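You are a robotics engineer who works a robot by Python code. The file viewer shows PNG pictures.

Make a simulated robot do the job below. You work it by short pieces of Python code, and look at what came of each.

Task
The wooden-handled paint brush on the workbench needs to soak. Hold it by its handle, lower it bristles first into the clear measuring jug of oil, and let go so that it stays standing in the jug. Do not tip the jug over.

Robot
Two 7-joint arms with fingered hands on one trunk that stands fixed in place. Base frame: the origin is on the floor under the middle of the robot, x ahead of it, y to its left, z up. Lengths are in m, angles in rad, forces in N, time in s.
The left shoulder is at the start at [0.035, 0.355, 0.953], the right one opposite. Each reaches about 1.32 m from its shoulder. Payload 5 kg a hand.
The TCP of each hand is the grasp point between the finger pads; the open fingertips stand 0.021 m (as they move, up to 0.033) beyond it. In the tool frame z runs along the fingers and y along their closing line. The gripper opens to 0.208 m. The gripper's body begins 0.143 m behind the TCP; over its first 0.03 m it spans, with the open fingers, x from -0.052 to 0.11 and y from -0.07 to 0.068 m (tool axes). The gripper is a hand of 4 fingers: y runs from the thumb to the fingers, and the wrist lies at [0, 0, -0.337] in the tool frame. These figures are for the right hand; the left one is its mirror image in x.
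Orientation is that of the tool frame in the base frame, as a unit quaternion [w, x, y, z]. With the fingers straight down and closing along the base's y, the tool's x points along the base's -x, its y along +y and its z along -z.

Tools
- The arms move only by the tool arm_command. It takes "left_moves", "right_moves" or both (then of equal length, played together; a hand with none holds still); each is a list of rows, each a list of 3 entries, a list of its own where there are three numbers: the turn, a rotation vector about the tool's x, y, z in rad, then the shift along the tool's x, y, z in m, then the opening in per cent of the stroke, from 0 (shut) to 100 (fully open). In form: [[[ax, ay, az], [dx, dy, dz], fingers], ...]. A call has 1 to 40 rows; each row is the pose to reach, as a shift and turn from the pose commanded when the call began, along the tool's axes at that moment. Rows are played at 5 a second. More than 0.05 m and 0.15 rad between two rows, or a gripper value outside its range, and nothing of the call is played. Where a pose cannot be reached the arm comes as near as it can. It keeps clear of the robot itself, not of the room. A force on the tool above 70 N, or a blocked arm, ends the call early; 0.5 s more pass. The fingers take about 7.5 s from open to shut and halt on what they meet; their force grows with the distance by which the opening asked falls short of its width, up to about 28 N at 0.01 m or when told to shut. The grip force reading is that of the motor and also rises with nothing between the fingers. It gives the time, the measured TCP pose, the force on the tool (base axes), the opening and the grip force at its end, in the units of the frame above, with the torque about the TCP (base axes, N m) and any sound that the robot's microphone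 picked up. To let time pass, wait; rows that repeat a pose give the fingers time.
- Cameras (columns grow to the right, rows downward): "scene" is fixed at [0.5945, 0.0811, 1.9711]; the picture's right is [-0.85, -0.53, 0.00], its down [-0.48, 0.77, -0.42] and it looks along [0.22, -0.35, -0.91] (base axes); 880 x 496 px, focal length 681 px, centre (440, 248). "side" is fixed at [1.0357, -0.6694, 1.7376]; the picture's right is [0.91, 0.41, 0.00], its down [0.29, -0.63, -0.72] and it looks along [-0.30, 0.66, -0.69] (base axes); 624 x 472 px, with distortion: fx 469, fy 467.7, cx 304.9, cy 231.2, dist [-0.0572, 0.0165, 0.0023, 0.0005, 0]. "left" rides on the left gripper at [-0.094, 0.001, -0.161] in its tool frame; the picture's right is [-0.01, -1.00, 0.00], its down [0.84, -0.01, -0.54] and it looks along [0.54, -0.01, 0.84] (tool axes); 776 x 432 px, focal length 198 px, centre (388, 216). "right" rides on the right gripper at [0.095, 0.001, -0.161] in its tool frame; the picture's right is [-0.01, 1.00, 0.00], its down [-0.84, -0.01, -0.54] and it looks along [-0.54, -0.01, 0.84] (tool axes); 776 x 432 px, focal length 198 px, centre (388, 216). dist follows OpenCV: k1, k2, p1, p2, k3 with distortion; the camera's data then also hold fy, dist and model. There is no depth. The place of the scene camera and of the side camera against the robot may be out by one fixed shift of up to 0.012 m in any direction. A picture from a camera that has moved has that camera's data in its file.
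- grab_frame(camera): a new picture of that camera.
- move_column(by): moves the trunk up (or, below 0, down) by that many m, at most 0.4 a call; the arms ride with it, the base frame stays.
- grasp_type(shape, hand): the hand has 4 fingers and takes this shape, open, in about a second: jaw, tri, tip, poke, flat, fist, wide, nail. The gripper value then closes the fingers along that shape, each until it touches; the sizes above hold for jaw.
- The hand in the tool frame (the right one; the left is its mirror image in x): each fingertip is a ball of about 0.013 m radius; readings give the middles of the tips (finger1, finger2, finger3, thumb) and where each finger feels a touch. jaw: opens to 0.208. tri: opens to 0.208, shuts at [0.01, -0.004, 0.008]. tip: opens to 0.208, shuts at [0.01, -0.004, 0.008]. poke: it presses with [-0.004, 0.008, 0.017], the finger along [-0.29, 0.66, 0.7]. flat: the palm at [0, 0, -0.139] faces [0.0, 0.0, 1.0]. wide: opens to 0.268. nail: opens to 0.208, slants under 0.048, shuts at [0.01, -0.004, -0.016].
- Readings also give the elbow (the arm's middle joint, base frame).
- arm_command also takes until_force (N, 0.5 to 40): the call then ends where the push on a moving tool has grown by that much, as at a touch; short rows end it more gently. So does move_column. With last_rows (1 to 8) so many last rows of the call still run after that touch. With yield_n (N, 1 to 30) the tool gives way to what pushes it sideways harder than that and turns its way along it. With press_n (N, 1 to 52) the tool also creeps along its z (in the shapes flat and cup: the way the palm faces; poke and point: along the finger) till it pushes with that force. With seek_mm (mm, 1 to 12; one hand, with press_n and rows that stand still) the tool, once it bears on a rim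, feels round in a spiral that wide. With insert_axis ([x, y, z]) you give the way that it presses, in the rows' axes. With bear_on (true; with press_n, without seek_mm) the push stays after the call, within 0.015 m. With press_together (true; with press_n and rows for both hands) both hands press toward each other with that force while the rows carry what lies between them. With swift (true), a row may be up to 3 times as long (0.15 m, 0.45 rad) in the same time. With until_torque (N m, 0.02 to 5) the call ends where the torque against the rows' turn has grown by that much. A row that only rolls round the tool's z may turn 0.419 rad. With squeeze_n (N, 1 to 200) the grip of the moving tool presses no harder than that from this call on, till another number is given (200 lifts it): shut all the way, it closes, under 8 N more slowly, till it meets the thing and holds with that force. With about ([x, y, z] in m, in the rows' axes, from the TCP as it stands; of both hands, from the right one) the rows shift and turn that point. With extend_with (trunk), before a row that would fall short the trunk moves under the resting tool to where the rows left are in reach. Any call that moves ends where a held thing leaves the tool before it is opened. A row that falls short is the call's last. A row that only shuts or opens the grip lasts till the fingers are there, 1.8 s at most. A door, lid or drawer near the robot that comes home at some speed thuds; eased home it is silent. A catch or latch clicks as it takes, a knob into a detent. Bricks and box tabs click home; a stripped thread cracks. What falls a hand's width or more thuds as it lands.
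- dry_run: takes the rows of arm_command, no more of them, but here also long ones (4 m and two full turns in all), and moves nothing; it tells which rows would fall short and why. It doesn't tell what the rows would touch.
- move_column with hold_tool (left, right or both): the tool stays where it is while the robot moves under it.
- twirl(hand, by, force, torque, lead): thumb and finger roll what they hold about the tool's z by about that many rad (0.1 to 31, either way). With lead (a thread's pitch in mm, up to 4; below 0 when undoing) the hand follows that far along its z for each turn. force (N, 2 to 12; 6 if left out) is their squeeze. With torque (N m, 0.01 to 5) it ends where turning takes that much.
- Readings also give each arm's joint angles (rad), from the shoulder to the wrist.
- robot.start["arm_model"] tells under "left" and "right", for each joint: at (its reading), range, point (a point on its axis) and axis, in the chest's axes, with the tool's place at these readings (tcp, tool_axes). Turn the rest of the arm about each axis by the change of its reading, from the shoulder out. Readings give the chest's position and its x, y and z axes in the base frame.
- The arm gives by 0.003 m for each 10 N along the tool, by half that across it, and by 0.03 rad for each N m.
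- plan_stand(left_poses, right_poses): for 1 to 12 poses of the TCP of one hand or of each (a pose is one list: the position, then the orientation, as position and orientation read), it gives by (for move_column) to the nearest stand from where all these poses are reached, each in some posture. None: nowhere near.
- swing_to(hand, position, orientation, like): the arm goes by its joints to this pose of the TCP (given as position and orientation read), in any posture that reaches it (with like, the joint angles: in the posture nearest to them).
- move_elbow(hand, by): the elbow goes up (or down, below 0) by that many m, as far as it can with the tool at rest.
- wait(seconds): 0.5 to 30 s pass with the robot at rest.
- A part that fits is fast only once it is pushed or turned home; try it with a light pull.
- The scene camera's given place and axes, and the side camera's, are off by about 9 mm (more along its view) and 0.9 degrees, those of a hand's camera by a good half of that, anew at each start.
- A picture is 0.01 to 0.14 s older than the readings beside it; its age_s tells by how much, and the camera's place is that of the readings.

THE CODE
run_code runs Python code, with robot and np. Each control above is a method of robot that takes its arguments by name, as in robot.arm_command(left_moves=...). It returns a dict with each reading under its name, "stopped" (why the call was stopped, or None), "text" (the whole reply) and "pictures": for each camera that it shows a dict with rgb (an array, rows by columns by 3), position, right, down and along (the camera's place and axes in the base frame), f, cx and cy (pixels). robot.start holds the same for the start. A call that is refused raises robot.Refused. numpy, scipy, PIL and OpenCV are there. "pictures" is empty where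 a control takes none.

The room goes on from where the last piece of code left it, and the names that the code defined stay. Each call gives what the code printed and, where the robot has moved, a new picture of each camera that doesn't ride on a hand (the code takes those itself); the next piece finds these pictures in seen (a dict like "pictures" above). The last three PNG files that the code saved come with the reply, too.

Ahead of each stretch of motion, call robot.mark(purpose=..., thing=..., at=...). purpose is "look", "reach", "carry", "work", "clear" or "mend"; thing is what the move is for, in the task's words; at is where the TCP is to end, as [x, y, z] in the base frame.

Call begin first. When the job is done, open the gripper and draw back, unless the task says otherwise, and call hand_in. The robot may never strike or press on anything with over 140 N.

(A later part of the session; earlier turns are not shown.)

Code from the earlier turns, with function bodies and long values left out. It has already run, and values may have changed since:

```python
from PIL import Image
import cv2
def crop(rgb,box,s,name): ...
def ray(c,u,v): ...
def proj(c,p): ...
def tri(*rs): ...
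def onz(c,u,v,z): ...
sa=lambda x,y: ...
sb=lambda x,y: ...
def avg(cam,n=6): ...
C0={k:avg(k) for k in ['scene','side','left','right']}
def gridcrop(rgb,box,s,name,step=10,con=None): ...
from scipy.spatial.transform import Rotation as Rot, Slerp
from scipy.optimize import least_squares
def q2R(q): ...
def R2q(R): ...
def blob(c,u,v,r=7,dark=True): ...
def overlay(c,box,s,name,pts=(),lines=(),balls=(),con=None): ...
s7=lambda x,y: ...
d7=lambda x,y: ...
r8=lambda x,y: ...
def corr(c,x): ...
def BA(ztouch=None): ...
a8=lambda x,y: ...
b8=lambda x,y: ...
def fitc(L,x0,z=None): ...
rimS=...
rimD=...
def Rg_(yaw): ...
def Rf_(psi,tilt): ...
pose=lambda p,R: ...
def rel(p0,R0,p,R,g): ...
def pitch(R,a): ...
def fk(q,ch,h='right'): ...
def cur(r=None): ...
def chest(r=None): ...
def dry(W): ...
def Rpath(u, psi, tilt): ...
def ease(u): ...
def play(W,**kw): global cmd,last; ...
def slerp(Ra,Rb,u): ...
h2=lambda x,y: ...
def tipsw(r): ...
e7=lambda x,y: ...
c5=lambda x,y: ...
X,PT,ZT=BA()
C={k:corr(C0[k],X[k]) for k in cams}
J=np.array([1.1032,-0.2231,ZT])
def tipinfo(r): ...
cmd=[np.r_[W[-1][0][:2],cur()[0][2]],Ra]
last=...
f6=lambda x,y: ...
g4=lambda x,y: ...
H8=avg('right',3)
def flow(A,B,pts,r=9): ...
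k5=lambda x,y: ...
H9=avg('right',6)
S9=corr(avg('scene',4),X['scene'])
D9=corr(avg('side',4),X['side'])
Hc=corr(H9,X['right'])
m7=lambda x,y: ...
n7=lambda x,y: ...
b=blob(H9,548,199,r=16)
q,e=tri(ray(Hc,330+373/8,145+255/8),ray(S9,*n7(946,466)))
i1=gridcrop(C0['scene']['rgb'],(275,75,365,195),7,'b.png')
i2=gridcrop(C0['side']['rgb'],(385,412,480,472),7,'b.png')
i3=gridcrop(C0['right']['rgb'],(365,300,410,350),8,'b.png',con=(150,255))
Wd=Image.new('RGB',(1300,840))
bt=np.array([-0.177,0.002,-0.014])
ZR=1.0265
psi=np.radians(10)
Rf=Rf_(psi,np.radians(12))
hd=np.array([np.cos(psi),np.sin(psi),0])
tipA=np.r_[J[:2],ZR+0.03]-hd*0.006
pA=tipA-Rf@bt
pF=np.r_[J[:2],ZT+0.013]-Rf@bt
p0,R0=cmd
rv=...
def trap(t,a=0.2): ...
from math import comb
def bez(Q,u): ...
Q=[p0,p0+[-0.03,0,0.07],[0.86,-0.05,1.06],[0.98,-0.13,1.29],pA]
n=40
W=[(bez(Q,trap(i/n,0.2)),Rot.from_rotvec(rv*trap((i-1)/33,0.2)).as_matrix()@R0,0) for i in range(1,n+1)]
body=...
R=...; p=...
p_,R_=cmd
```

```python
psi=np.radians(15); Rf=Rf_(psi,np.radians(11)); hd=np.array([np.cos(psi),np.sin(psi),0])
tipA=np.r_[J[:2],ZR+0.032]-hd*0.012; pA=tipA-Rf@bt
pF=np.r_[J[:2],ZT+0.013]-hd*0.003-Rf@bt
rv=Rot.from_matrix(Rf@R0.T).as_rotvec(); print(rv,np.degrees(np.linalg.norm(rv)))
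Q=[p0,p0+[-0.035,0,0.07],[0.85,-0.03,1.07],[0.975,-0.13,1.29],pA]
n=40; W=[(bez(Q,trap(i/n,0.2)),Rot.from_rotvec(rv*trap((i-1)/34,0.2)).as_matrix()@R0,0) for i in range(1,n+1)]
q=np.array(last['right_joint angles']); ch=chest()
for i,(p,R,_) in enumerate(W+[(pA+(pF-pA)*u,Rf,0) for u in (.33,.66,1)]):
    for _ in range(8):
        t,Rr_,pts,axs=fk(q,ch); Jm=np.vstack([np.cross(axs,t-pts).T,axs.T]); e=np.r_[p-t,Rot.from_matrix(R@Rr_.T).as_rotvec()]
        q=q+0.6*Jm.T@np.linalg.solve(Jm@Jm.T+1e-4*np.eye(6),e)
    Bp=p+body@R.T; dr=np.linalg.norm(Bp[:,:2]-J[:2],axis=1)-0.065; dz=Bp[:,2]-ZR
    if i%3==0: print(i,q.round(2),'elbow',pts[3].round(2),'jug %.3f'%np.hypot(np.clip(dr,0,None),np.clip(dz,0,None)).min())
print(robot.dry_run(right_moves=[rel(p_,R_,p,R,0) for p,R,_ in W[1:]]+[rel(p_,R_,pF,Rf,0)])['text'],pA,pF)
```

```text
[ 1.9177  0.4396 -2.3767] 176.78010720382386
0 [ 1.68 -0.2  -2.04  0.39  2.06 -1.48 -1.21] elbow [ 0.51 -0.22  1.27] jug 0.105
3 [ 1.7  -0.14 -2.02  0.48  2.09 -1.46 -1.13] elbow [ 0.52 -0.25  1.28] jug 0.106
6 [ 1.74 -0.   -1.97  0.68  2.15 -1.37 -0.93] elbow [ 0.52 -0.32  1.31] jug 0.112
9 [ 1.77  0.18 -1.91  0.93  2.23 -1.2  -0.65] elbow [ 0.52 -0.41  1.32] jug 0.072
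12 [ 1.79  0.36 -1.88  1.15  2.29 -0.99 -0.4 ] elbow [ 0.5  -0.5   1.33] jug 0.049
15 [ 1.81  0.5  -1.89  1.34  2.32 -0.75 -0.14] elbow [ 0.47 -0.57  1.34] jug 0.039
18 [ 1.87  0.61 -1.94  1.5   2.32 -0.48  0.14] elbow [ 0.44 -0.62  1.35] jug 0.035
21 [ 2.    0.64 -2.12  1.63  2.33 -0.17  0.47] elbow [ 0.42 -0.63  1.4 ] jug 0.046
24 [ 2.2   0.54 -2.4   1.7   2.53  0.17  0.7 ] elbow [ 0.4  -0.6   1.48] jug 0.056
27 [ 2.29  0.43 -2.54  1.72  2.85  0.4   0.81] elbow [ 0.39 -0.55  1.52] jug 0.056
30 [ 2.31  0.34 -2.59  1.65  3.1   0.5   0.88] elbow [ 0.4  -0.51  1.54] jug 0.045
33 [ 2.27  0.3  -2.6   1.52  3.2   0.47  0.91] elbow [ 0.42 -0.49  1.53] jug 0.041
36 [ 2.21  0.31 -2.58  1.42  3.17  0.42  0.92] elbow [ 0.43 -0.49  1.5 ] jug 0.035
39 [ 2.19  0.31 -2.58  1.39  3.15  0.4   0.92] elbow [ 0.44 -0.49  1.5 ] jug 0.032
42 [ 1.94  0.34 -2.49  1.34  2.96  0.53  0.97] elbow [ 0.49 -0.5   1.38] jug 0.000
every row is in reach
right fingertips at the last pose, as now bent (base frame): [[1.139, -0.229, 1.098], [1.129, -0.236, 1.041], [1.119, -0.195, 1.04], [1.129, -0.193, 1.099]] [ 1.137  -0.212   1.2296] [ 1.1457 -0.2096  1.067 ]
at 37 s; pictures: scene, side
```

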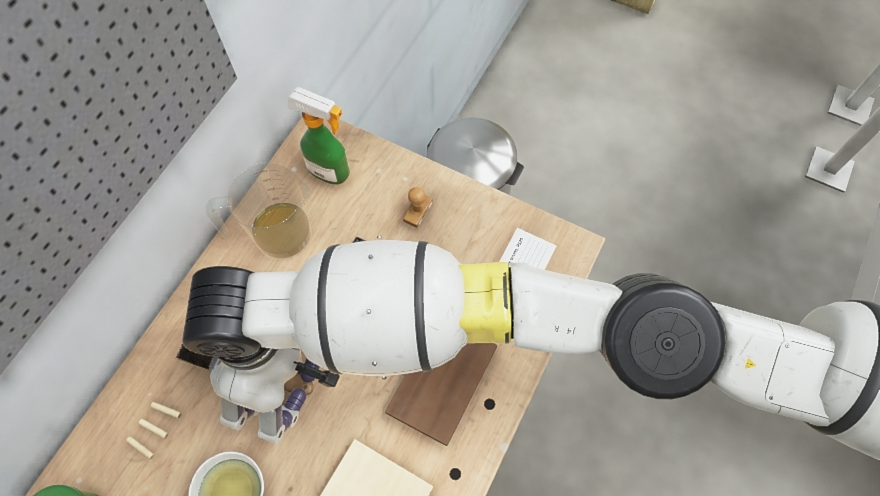

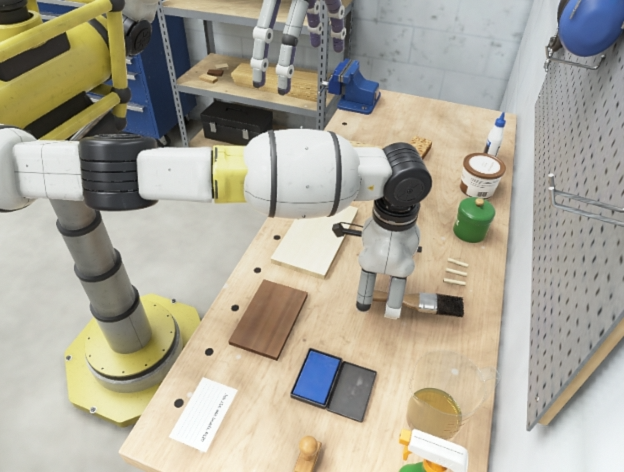

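```python
def ik(q,p,R,q3=None):
    f=lambda x:np.r_[fk(x,ch)[0]-p,Rot.from_matrix(R@fk(x,ch)[1].T).as_rotvec(),0 if q3 is None else x[2]-q3]
    s=least_squares(f,q); return s.x,s.cost
for nm,pp in (('A',pA),('F',pF)):
  for ps in (15,22):
    x=q.copy()
    for q3 in (-2.5,-2.2,-1.9,-1.6,-1.3):
        x,c=ik(x,pp,Rf_(np.radians(ps),np.radians(11)),q3); print(nm,ps,x.round(2),round(c,6),fk(x,ch)[2][3].round(2))
```

```text
A 15 [ 2.16  0.35 -2.5   1.39  3.22  0.4   0.78] 0.0 [ 0.44 -0.51  1.48]
A 15 [ 2.02  0.48 -2.2   1.39  3.44  0.44  0.29] 0.0 [ 0.45 -0.57  1.42]
A 15 [ 1.85  0.56 -1.9   1.39  3.57  0.5  -0.08] 0.0 [ 0.46 -0.6   1.35]
A 15 [ 1.66  0.59 -1.6   1.39  3.63  0.58 -0.37] 0.0 [ 0.46 -0.61  1.27]
A 15 [ 1.48  0.57 -1.3   1.39  3.65  0.66 -0.63] 0.0 [ 0.47 -0.6   1.2 ]
A 22 [ 2.14  0.39 -2.5   1.35  2.83  0.28  1.09] 0.0 [ 0.44 -0.53  1.47]
A 22 [ 2.    0.52 -2.2   1.35  3.31  0.26  0.36] 0.0 [ 0.44 -0.58  1.41]
A 22 [ 1.84  0.59 -1.9   1.35  3.65  0.32 -0.2 ] 0.0 [ 0.45 -0.61  1.34]
A 22 [ 1.66  0.62 -1.6   1.35  3.81  0.41 -0.57] 0.0 [ 0.45 -0.62  1.27]
A 22 [ 1.48  0.6  -1.3   1.35  3.87  0.52 -0.85] 0.0 [ 0.46 -0.61  1.21]
F 15 [ 1.94  0.33 -2.5   1.34  2.96  0.53  0.97] 0.0 [ 0.49 -0.5   1.38]
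F 15 [ 1.8   0.46 -2.2   1.34  3.06  0.51  0.58] 0.0 [ 0.48 -0.56  1.32]
F 15 [ 1.64  0.54 -1.9   1.34  3.17  0.5   0.22] 0.0 [ 0.48 -0.59  1.25]
F 15 [ 1.46  0.57 -1.6   1.34  3.27  0.52 -0.12] 0.0 [ 0.47 -0.6   1.18]
F 15 [ 1.28  0.55 -1.3   1.34  3.35  0.55 -0.44] 0.0 [ 0.46 -0.59  1.12]
F 22 [ 1.93  0.37 -2.5   1.3   2.63  0.43  1.22] 0.0 [ 0.48 -0.52  1.38]
F 22 [ 1.79  0.5  -2.2   1.3   2.81  0.35  0.78] 0.0 [ 0.48 -0.57  1.32]
F 22 [ 1.63  0.57 -1.9   1.3   3.08  0.32  0.28] 0.0 [ 0.47 -0.6   1.25]
F 22 [ 1.46  0.59 -1.6   1.3   3.35  0.33 -0.22] 0.0 [ 0.46 -0.61  1.19]
F 22 [ 1.29  0.58 -1.3   1.3   3.56  0.38 -0.65] 0.0 [ 0.45 -0.6   1.12]
at 37 s; pictures: none, as the robot has not moved
```

```python
def plan(psid):
    global psi,Rf,hd,pA,pF
    psi=np.radians(psid); Rf=Rf_(psi,np.radians(11)); hd=np.array([np.cos(psi),np.sin(psi),0])
    pA=np.r_[J[:2],ZR+0.032]-hd*0.012-Rf@bt; pF=np.r_[J[:2],ZT+0.013]-hd*0.003-Rf@bt
    rv=Rot.from_matrix(Rf@R0.T).as_rotvec(); print(rv,np.degrees(np.linalg.norm(rv)))
    Q=[p0,p0+[-0.02,-0.015,0.10],[0.92,-0.16,1.12],[1.01,-0.23,1.26],pA]
    n=38; W=[(bez(Q,trap(i/n,0.2)),Rot.from_rotvec(rv*trap((i-3)/33,0.25)).as_matrix()@R0,0) for i in range(1,n+1)]
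    q=np.array(last['right_joint angles'])
    LH=np.array([[x,y,z] for x in(.6,.70) for y,z in((.08,1.29),(.08,1.4),(.14,1.5))]+[[.75,.2,1.47]])
    for i,(p,R,_) in enumerate(W+[(pA+(pF-pA)*u,Rf,0) for u in (.5,1)]):
        for _ in range(10):
            t,Rr_,pts,axs=fk(q,ch); Jm=np.vstack([np.cross(axs,t-pts).T,axs.T]); e=np.r_[p-t,Rot.from_matrix(R@Rr_.T).as_rotvec()]
            q=q+0.6*Jm.T@np.linalg.solve(Jm@Jm.T+1e-4*np.eye(6),e)
        Bp=p+body@R.T; dr=np.linalg.norm(Bp[:,:2]-J[:2],axis=1)-0.065; dz=Bp[:,2]-ZR
        arm=np.array([pts[3]+(pts[5]-pts[3])*u for u in np.linspace(0,1,10)]+[Bp[-1]])
        ds=np.linalg.norm(Bp-np.clip(Bp,[1.045,-0.40,0.88],[1.15,-0.35,1.115]),axis=1).min()
        if i%3==0: print(i,q.round(2),'tip',(p+R@bt).round(3),'jug %.3f spray %.3f left %.3f'%(np.hypot(np.clip(dr,0,None),np.clip(dz,0,None)).min(),ds,np.linalg.norm(arm[:,None]-LH,axis=2).min()))
    print(robot.dry_run(right_moves=[rel(p_,R_,p,R,0) for p,R,_ in W]+[rel(p_,R_,pF,Rf,0)])['text'],pA,pF)
    return W
W=plan(-12)
```

```text
[-1.8287  0.0188  2.167 ] 162.46395916389432
0 [ 1.68 -0.2  -2.04  0.39  2.06 -1.48 -1.21] tip [1.106 0.028 0.925] jug 0.105 spray 0.262 left 0.187
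3 [ 1.7  -0.18 -2.04  0.43  2.06 -1.49 -1.2 ] tip [1.103 0.026 0.938] jug 0.104 spray 0.260 left 0.187
6 [ 1.73 -0.2  -2.06  0.41  2.04 -1.55 -1.28] tip [1.096 0.03  0.965] jug 0.102 spray 0.259 left 0.174
9 [ 1.76 -0.26 -2.11  0.35  1.98 -1.65 -1.47] tip [1.083 0.037 0.996] jug 0.111 spray 0.249 left 0.149
12 [ 1.82 -0.28 -2.19  0.42  1.89 -1.69 -1.69] tip [1.062 0.043 1.017] jug 0.121 spray 0.235 left 0.127
15 [ 1.92 -0.24 -2.25  0.64  1.79 -1.65 -1.85] tip [1.038 0.034 1.031] jug 0.133 spray 0.220 left 0.109
18 [ 2.03 -0.19 -2.32  0.87  1.67 -1.57 -2.  ] tip [1.016 0.008 1.04 ] jug 0.134 spray 0.210 left 0.093
21 [ 2.12 -0.14 -2.38  1.08  1.52 -1.45 -2.14] tip [ 1.002 -0.032  1.047] jug 0.131 spray 0.184 left 0.097
24 [ 2.2  -0.08 -2.46  1.27  1.34 -1.3  -2.27] tip [ 0.999 -0.084  1.053] jug 0.105 spray 0.173 left 0.109
27 [ 2.26 -0.03 -2.55  1.4   1.12 -1.11 -2.38] tip [ 1.012 -0.142  1.058] jug 0.059 spray 0.136 left 0.155
30 [ 2.27  0.02 -2.62  1.42  0.92 -0.93 -2.46] tip [ 1.043 -0.191  1.063] jug 0.034 spray 0.110 left 0.215
33 [ 2.24  0.04 -2.66  1.37  0.8  -0.81 -2.51] tip [ 1.074 -0.216  1.062] jug 0.034 spray 0.100 left 0.254
36 [ 2.22  0.04 -2.67  1.32  0.78 -0.78 -2.53] tip [ 1.09  -0.221  1.059] jug 0.032 spray 0.095 left 0.265
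39 [ 2.    0.02 -2.69  1.27  0.59 -0.86 -2.35] tip [ 1.1   -0.222  0.896] jug 0.000 spray 0.039 left 0.303
every row is in reach
right fingertips at the last pose, as now bent (base frame): [[1.132, -0.245, 1.098], [1.121, -0.247, 1.041], [1.131, -0.206, 1.04], [1.14, -0.209, 1.099]] [ 1.1384 -0.2285  1.2296] [ 1.1472 -0.2304  1.067 ]
at 37 s; pictures: scene, side
```

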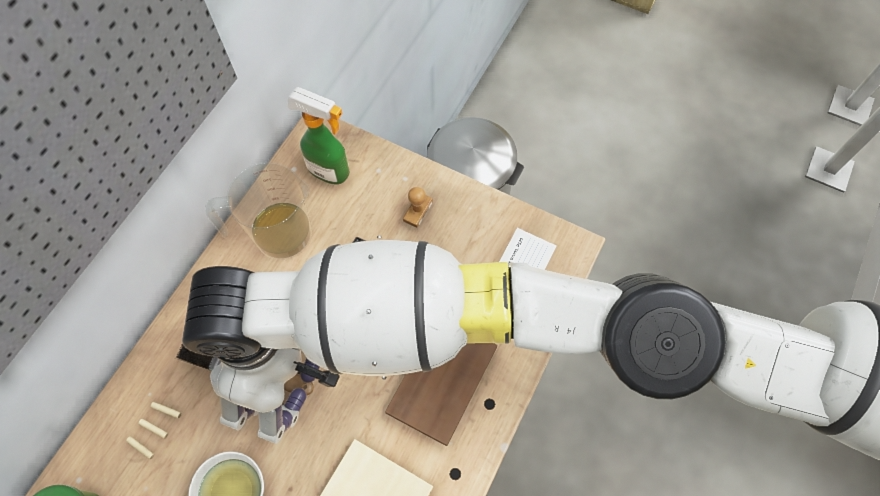

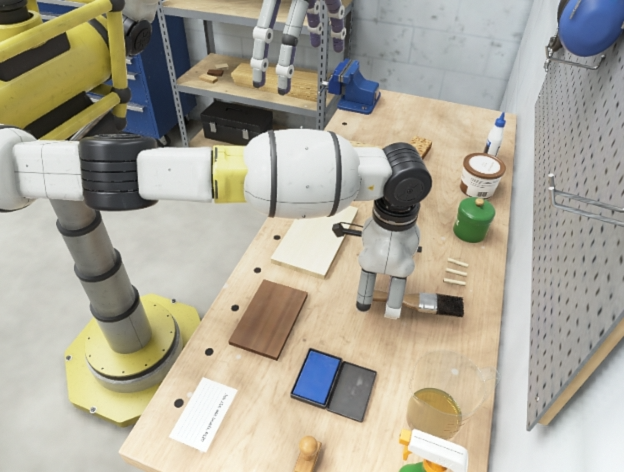

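```python
def check(W):
    q=np.array(last['right_joint angles'])
    LH=np.array([[x,y,z] for x in(.6,.70) for y,z in((.08,1.29),(.08,1.35),(.08,1.4),(.14,1.5))]+[[.75,.2,1.47]])
    for i,(p,R,_) in enumerate(W+[(pA+(pF-pA)*u,Rf,0) for u in (.5,1)]):
        q,c=ik(q,p,R,-2.04-0.36*min(1,i/30)); pts=fk(q,ch)[2]
        Bp=p+body@R.T; dr=np.linalg.norm(Bp[:,:2]-J[:2],axis=1)-0.065; dz=Bp[:,2]-ZR
        arm=np.array([pts[3]+(pts[5]-pts[3])*u for u in np.linspace(0,1,20)]+[Bp[-1]])
        ds=np.linalg.norm(Bp-np.clip(Bp,[1.045,-0.40,0.88],[1.15,-0.35,1.115]),axis=1).min()
        if i%3==0: print(i,q.round(2),'tip',(p+R@bt).round(3),'jug %.3f spray %.3f left %.3f'%(np.hypot(np.clip(dr,0,None),np.clip(dz,0,None)).min(),ds,np.linalg.norm(arm[:,None]-LH,axis=2).min()))
    print(robot.dry_run(right_moves=[rel(p_,R_,p,R,0) for p,R,_ in W]+[rel(p_,R_,pF,Rf,0)])['text'])
rv=Rot.from_matrix(Rf@R0.T).as_rotvec()
Q=[p0,p0+[-0.025,-0.05,0.10],[0.915,-0.26,1.11],[1.01,-0.26,1.265],pA]
n=38; W=[(bez(Q,trap(i/n,0.2)),Rot.from_rotvec(rv*trap((i-3)/33,0.25)).as_matrix()@R0,0) for i in range(1,n+1)]
check(W)
```

```text
0 [ 1.68 -0.2  -2.04  0.4   2.06 -1.48 -1.21] tip [1.106 0.028 0.925] jug 0.105 spray 0.262 left 0.187
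3 [ 1.71 -0.17 -2.08  0.46  2.1  -1.47 -1.2 ] tip [1.102 0.021 0.938] jug 0.101 spray 0.256 left 0.192
6 [ 1.77 -0.15 -2.11  0.51  2.1  -1.51 -1.26] tip [1.094 0.014 0.964] jug 0.092 spray 0.244 left 0.191
9 [ 1.82 -0.16 -2.15  0.55  2.03 -1.59 -1.41] tip [1.08  0.006 0.994] jug 0.092 spray 0.224 left 0.181
12 [ 1.89 -0.15 -2.18  0.65  1.89 -1.63 -1.61] tip [ 1.058 -0.001  1.014] jug 0.092 spray 0.199 left 0.158
15 [ 1.96 -0.12 -2.22  0.82  1.74 -1.62 -1.79] tip [ 1.034 -0.018  1.028] jug 0.105 spray 0.176 left 0.140
18 [ 2.04 -0.07 -2.26  1.01  1.57 -1.57 -1.96] tip [ 1.013 -0.046  1.038] jug 0.107 spray 0.166 left 0.126
21 [ 2.1  -0.01 -2.29  1.19  1.39 -1.49 -2.12] tip [ 0.999 -0.083  1.046] jug 0.101 spray 0.146 left 0.122
24 [ 2.15  0.06 -2.33  1.34  1.18 -1.38 -2.29] tip [ 0.997 -0.126  1.053] jug 0.083 spray 0.150 left 0.139
27 [ 2.18  0.13 -2.36  1.43  0.95 -1.24 -2.46] tip [ 1.011 -0.172  1.059] jug 0.050 spray 0.114 left 0.182
30 [ 2.17  0.18 -2.4   1.43  0.78 -1.06 -2.61] tip [ 1.042 -0.206  1.064] jug 0.035 spray 0.100 left 0.229
33 [ 2.13  0.2  -2.4   1.37  0.68 -0.95 -2.71] tip [ 1.074 -0.221  1.062] jug 0.035 spray 0.098 left 0.258
36 [ 2.11  0.19 -2.4   1.32  0.67 -0.91 -2.73] tip [ 1.09  -0.221  1.059] jug 0.032 spray 0.095 left 0.266
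39 [ 1.89  0.18 -2.4   1.27  0.46 -0.97 -2.58] tip [ 1.1   -0.222  0.896] jug 0.000 spray 0.039 left 0.313
every row is in reach
right fingertips at the last pose, as now bent (base frame): [[1.132, -0.245, 1.098], [1.121, -0.247, 1.041], [1.131, -0.206, 1.04], [1.14, -0.209, 1.099]]
at 37 s; pictures: scene, side
```

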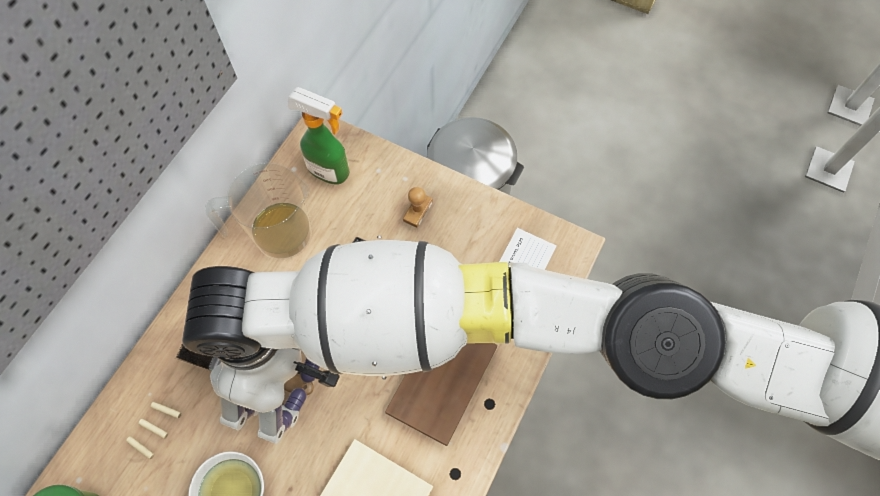

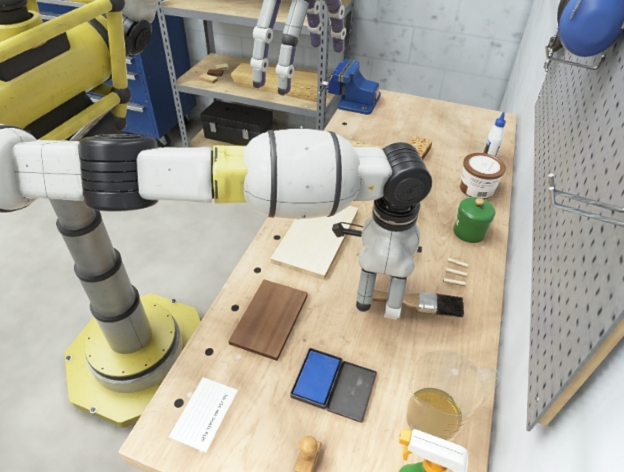

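```python
robot.mark(purpose='carry',thing='wooden-handled paint brush',at=[float(v) for v in pA])
r=play(W)
HA=avg('right',4); Hc=corr(HA,X['right']); SA=corr(avg('scene',4),X['scene']); DA=corr(avg('side',4),X['side']); rA=r
p,R=cur(); t=np.linspace(0,2*np.pi,60)
circ=lambda z,rr:np.stack([J[0]+rr*np.cos(t),J[1]+rr*np.sin(t),z+0*t],1)
outl=lambda p,R:p+np.array([[-.085,-.025,-.017],[-.176,-.023,-.024],[-.177,.027,-.016],[-.085,.024,-.011],[-.085,-.025,-.017]])@R.T
overlay(Hc,(248,130,528,400),4,'a.png',lines=[outl(p,R),circ(ZR,.059)])
overlay(SA,(110,60,370,280),4,'b.png',lines=[outl(p,R),circ(ZR,.059)])
overlay(DA,(380,200,600,460),4,'c.png',lines=[outl(p,R),circ(ZR,.059)])
```

```text
stopped: None
time: 45.1
right_position: [1.1371, -0.231, 1.2272]
right_orientation: [0.067, 0.767, -0.083, 0.632]
right_force: [0.0, 0.5, -0.2]
right_torque: [-0.02, 0.01, -0.03]
right_opening: 0.0148
right_grip_force: 7.1
right_shape: nail
right_fingertips: [[0.0289, 0.0161, -0.0168], [-0.029, 0.0204, -0.0176], [-0.0287, -0.0217, -0.0158], [0.0305, -0.0206, -0.0163]]
right_touch: [[0.0257, 0.0084, -0.0052], [-0.0217, 0.0103, -0.0049], [-0.024, -0.0128, -0.0058], [0.0253, -0.0144, -0.0062]]
right_joint angles: [2.096, 0.204, -2.372, 1.323, 0.66, -0.929, -2.751]
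right_elbow: [0.4683, -0.4356, 1.4638]
right joints allow a turn about the tool's z of: [6.283, -0.349]
trunk travel left (down, up): [-0.612, 0.009]
chest position: [-0.0003, -0.0002, 1.2344]
chest axes: [[1.0, 0.0, 0.0003], [0.0, 1.0, 0.0], [-0.0003, 0.0, 1.0]]
err [-0.0013 -0.0025 -0.0024] [ 0.0022  0.0002 -0.0044]
at 45 s; pictures: scene, side, a.png, b.png, c.png
```

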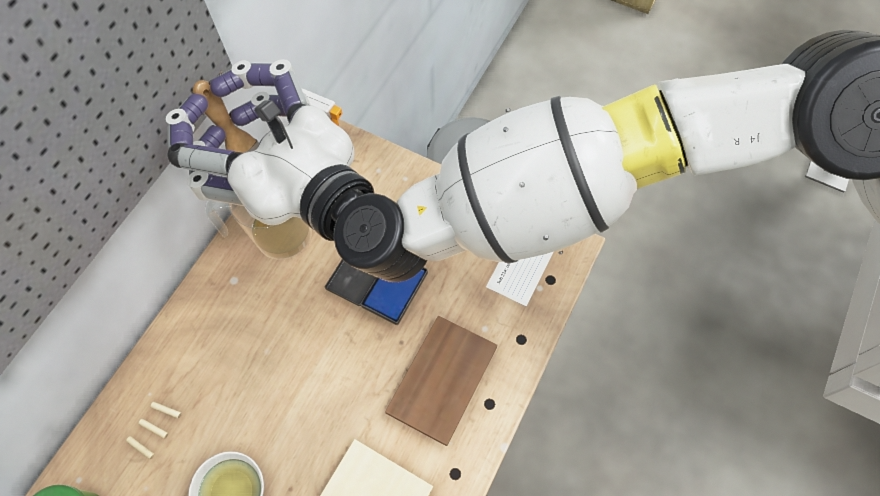

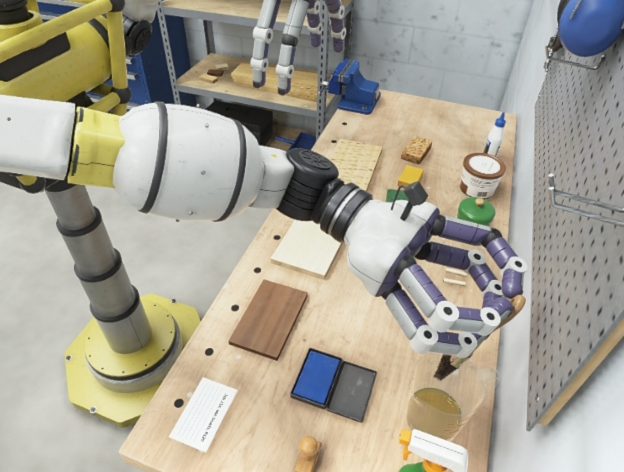

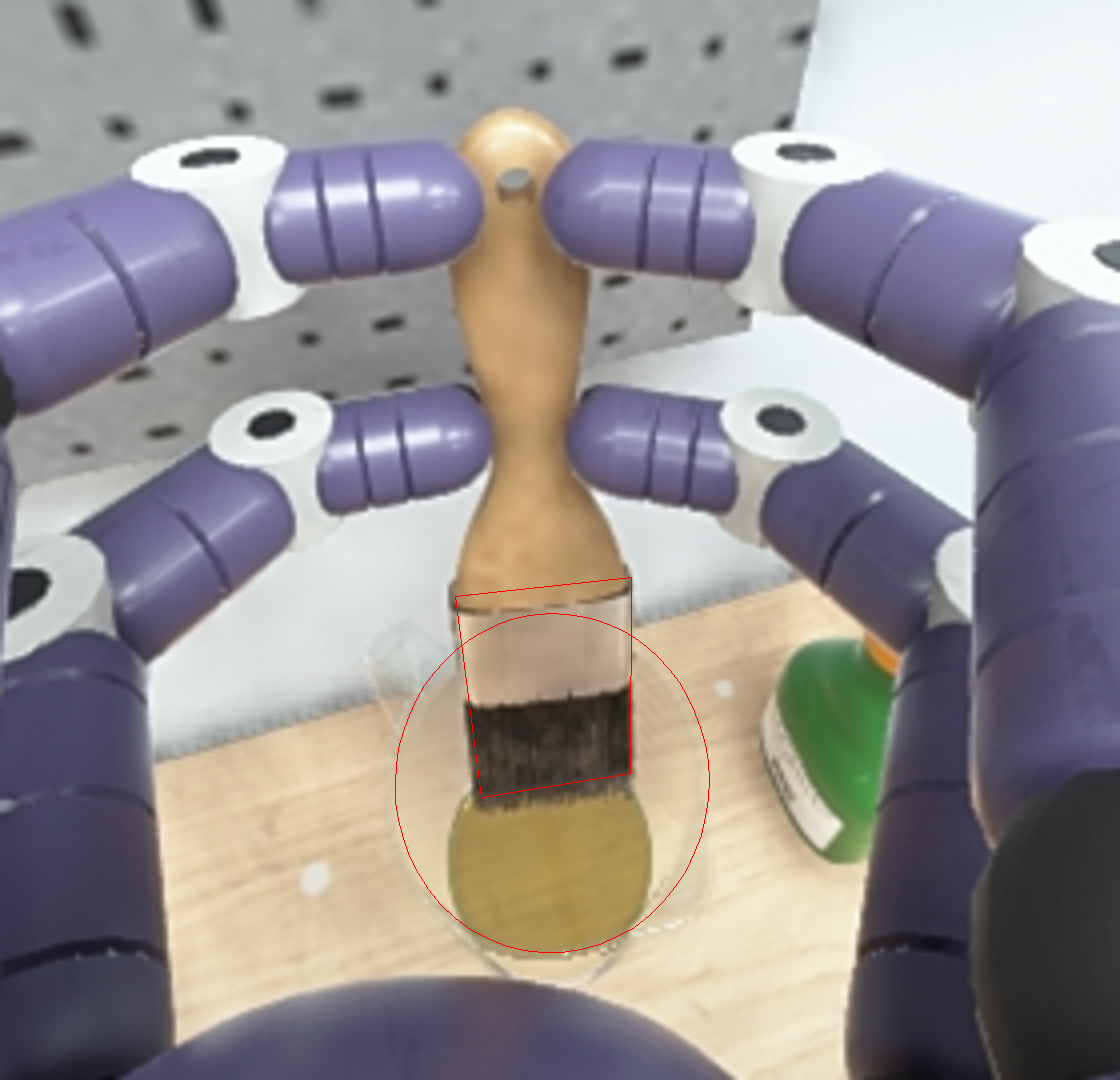

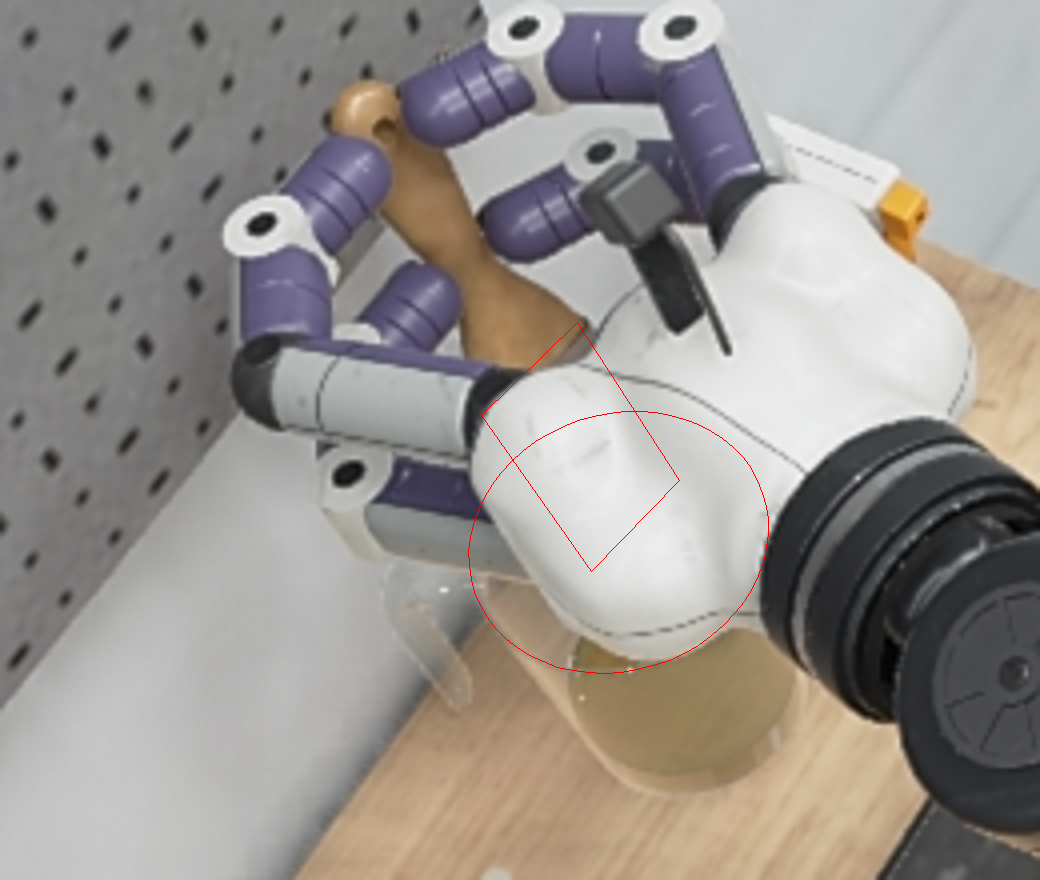

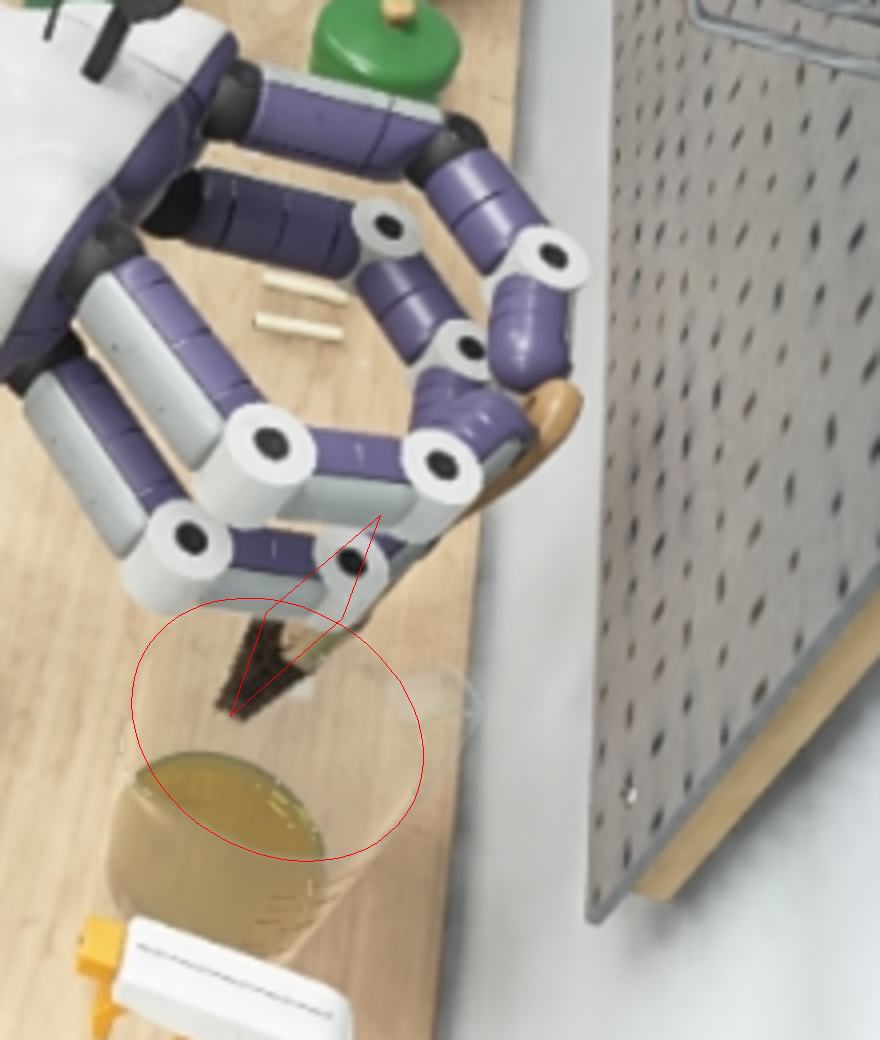

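```python
o4=lambda x,y:(248+x/4,130+y/4)
print('spot',proj(Hc,PT['spot']),o4(315,879))
rim=fitc([(C['scene'],p) for p in rimS]+[(C['side'],p) for p in rimD]+[(Hc,o4(*p)) for p in [(490,944),(530,957),(566,955),(600,945)]],[1.1,-0.22,1.03,0.058])
pB=pF.copy(); pB[2]=1.083; pB[1]+=0.002
robot.mark(purpose='carry',thing='paint brush into the measuring jug of oil',at=[float(pB[0]),float(pB[1]),1.071])
pa=cmd[0]; n=16
W=[(pa+(pB-pa)*ease(i/n),Rf,0) for i in range(1,n+1)]
print(dry([w[:2] for w in W]))
r=play(W)
HB=avg('right',4); Hc=corr(HB,X['right']); SB=corr(avg('scene',4),X['scene']); DB=corr(avg('side',4),X['side'])
p,R=cur()
overlay(Hc,(248,130,528,400),4,'a.png',lines=[circ(ZR,.059)])
overlay(SB,(170,110,370,280),5,'b.png')
overlay(DB,(380,290,530,460),6,'c.png')
```

```text
spot [[328.5313 349.0327]] (326.75, 349.75)
[ 1.103  -0.2232  1.0263  0.0589] 0.0012887593356794014
every row is in reach
stopped: None
time: 48.5
right_position: [1.1458, -0.2291, 1.0822]
right_orientation: [0.068, 0.768, -0.08, 0.632]
right_force: [0.0, -0.2, -0.3]
right_torque: [-0.03, -0.01, -0.05]
right_opening: 0.0148
right_grip_force: 6.2
right_shape: nail
right_fingertips: [[0.0289, 0.0161, -0.0168], [-0.029, 0.0204, -0.0176], [-0.0287, -0.0217, -0.0158], [0.0305, -0.0206, -0.0163]]
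right_touch: [[0.0255, 0.0085, -0.0047], [-0.0215, 0.011, -0.0051], [-0.0241, -0.013, -0.0056], [0.0257, -0.0137, -0.007]]
right_joint angles: [1.887, 0.208, -2.342, 1.283, 0.445, -0.984, -2.634]
right_elbow: [0.5064, -0.4351, 1.3668]
right joints allow a turn about the tool's z of: [6.283, -0.524]
trunk travel left (down, up): [-0.612, 0.009]
chest position: [-0.0002, -0.0002, 1.2344]
chest axes: [[1.0, 0.0, 0.0003], [0.0, 1.0, 0.0], [-0.0003, 0.0, 1.0]]
err [-0.0014 -0.0007 -0.0008] [-0.003   0.002  -0.0009]
at 49 s; pictures: scene, side, a.png, b.png, c.png
```

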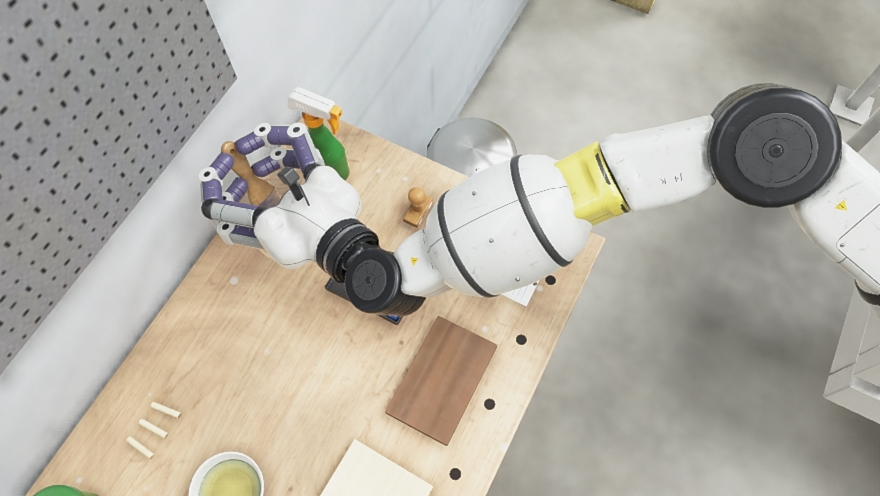

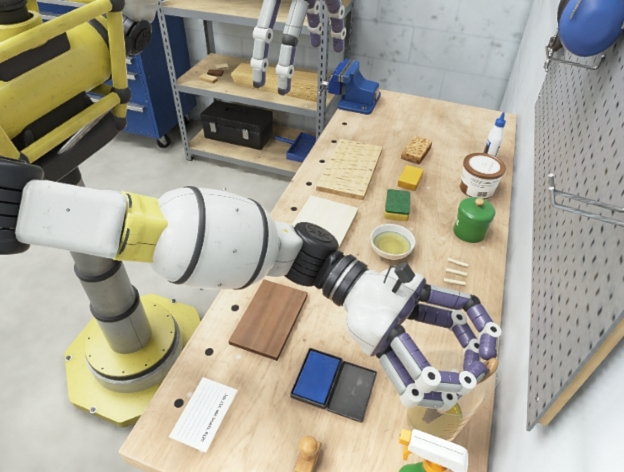

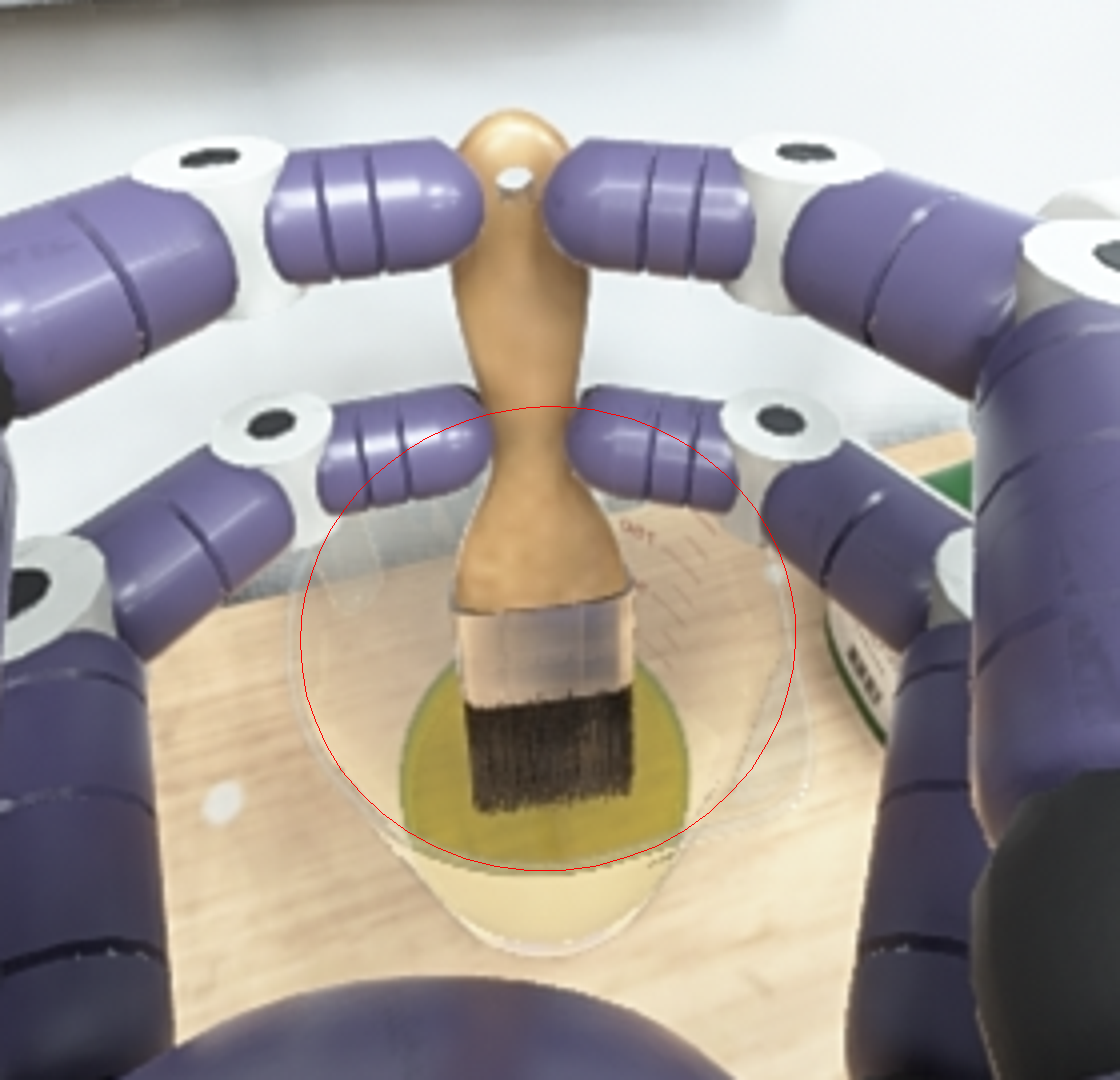

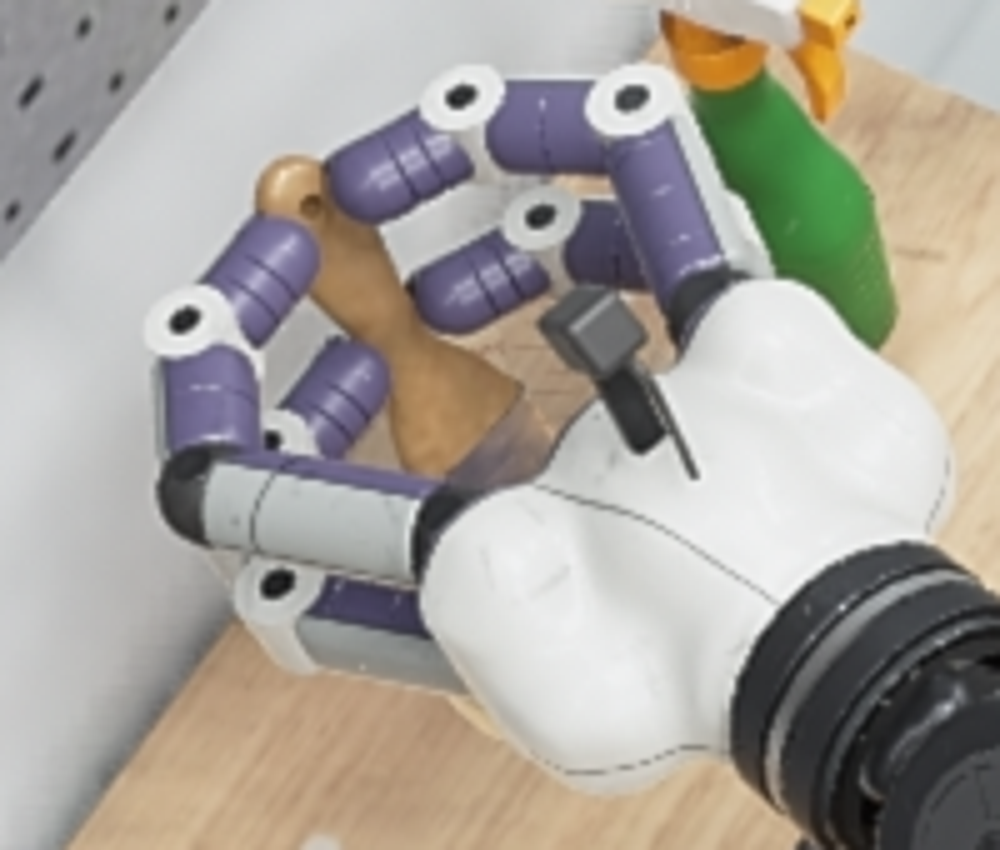

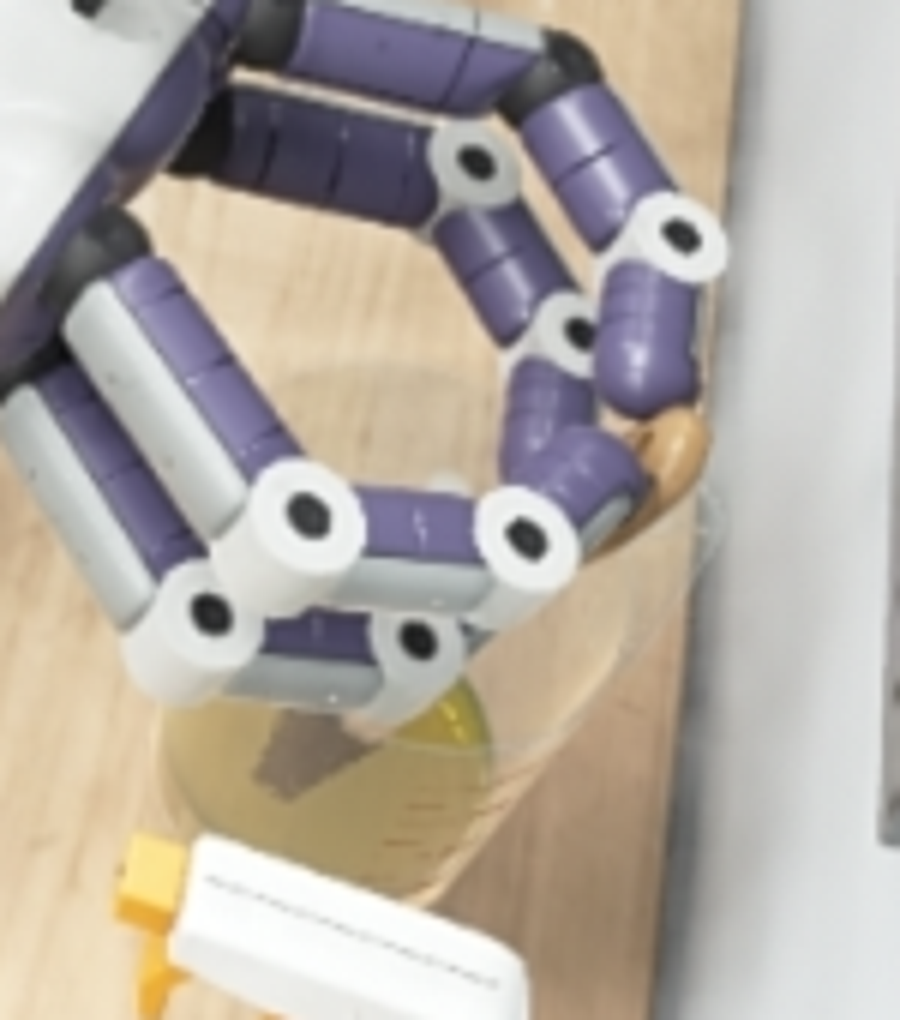

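```python
pa=cmd[0]; pC=pa+hd*0.003+[0,0.0015,0]; pC[2]=1.0692
W=[(pa+(pC-pa)*u,Rf,0) for u in (0.25,0.5,0.7,0.84,0.93,1.0)]
r=play(W,until_force=2.5)
HC=avg('right',2); overlay(corr(HC,X['right']),(248,130,528,400),3,'a.png',lines=[circ(ZR,.059)])
if not r['stopped']:
    robot.mark(purpose='clear',thing='paint brush standing in the measuring jug',at=[float(v) for v in pC])
    r=play([(pC,Rf,g) for g in (7,9,11,13,15,18,21)])
    HD=avg('right',2); overlay(corr(HD,X['right']),(248,100,528,400),3,'b.png',lines=[circ(ZR,.059)])
    overlay(corr(avg('side',2),X['side']),(380,290,530,460),6,'c.png')
```

```text
stopped: None
time: 50.2
right_position: [1.1486, -0.2288, 1.0677]
right_orientation: [0.069, 0.768, -0.081, 0.632]
right_force: [0.2, 0.6, 0.5]
right_torque: [0.04, 0.01, -0.01]
right_opening: 0.0148
right_grip_force: 6.9
right_shape: nail
right_fingertips: [[0.0289, 0.0161, -0.0168], [-0.029, 0.0204, -0.0176], [-0.0287, -0.0217, -0.0158], [0.0305, -0.0206, -0.0163]]
right_touch: [[0.0258, 0.0083, -0.0055], [-0.0221, 0.0113, -0.0047], [-0.0232, -0.013, -0.006], [0.0261, -0.0135, -0.0075]]
right_joint angles: [1.838, 0.225, -2.288, 1.265, 0.407, -0.997, -2.665]
right_elbow: [0.5116, -0.4405, 1.3465]
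right joints allow a turn about the tool's z of: [6.283, -0.524]
trunk travel left (down, up): [-0.612, 0.009]
chest position: [-0.0004, -0.0002, 1.2346]
chest axes: [[1.0, 0.0, 0.0004], [0.0, 1.0, 0.0], [-0.0004, 0.0, 1.0]]
err [-0.0015 -0.0013 -0.0015] [-0.0032  0.002  -0.0037]
stopped: None
time: 53.0
right_position: [1.1485, -0.2287, 1.0679]
right_orientation: [0.068, 0.768, -0.08, 0.632]
right_force: [-0.5, 0.2, 0.9]
right_mean force: [-0.1, -0.08, -0.11]
right_torque: [-0.02, 0.01, -0.02]
right_opening: 0.046
right_grip_force: 0.0
right_shape: nail
right_fingertips: [[0.0289, 0.0349, -0.0158], [-0.0283, 0.0332, -0.0146], [-0.029, -0.0357, -0.0149], [0.0299, -0.0349, -0.0153]]
right_joint angles: [1.84, 0.225, -2.288, 1.265, 0.408, -0.997, -2.665]
right_elbow: [0.5108, -0.4412, 1.3448]
right joints allow a turn about the tool's z of: [6.283, -0.524]
trunk travel left (down, up): [-0.612, 0.009]
chest position: [-0.0004, -0.0002, 1.2346]
chest axes: [[1.0, 0.0, 0.0004], [0.0, 1.0, 0.0], [-0.0004, 0.0, 1.0]]
err [-0.0016 -0.0012 -0.0013] [-0.003   0.002  -0.0009]
at 53 s; pictures: scene, side, a.png, b.png, c.png
```

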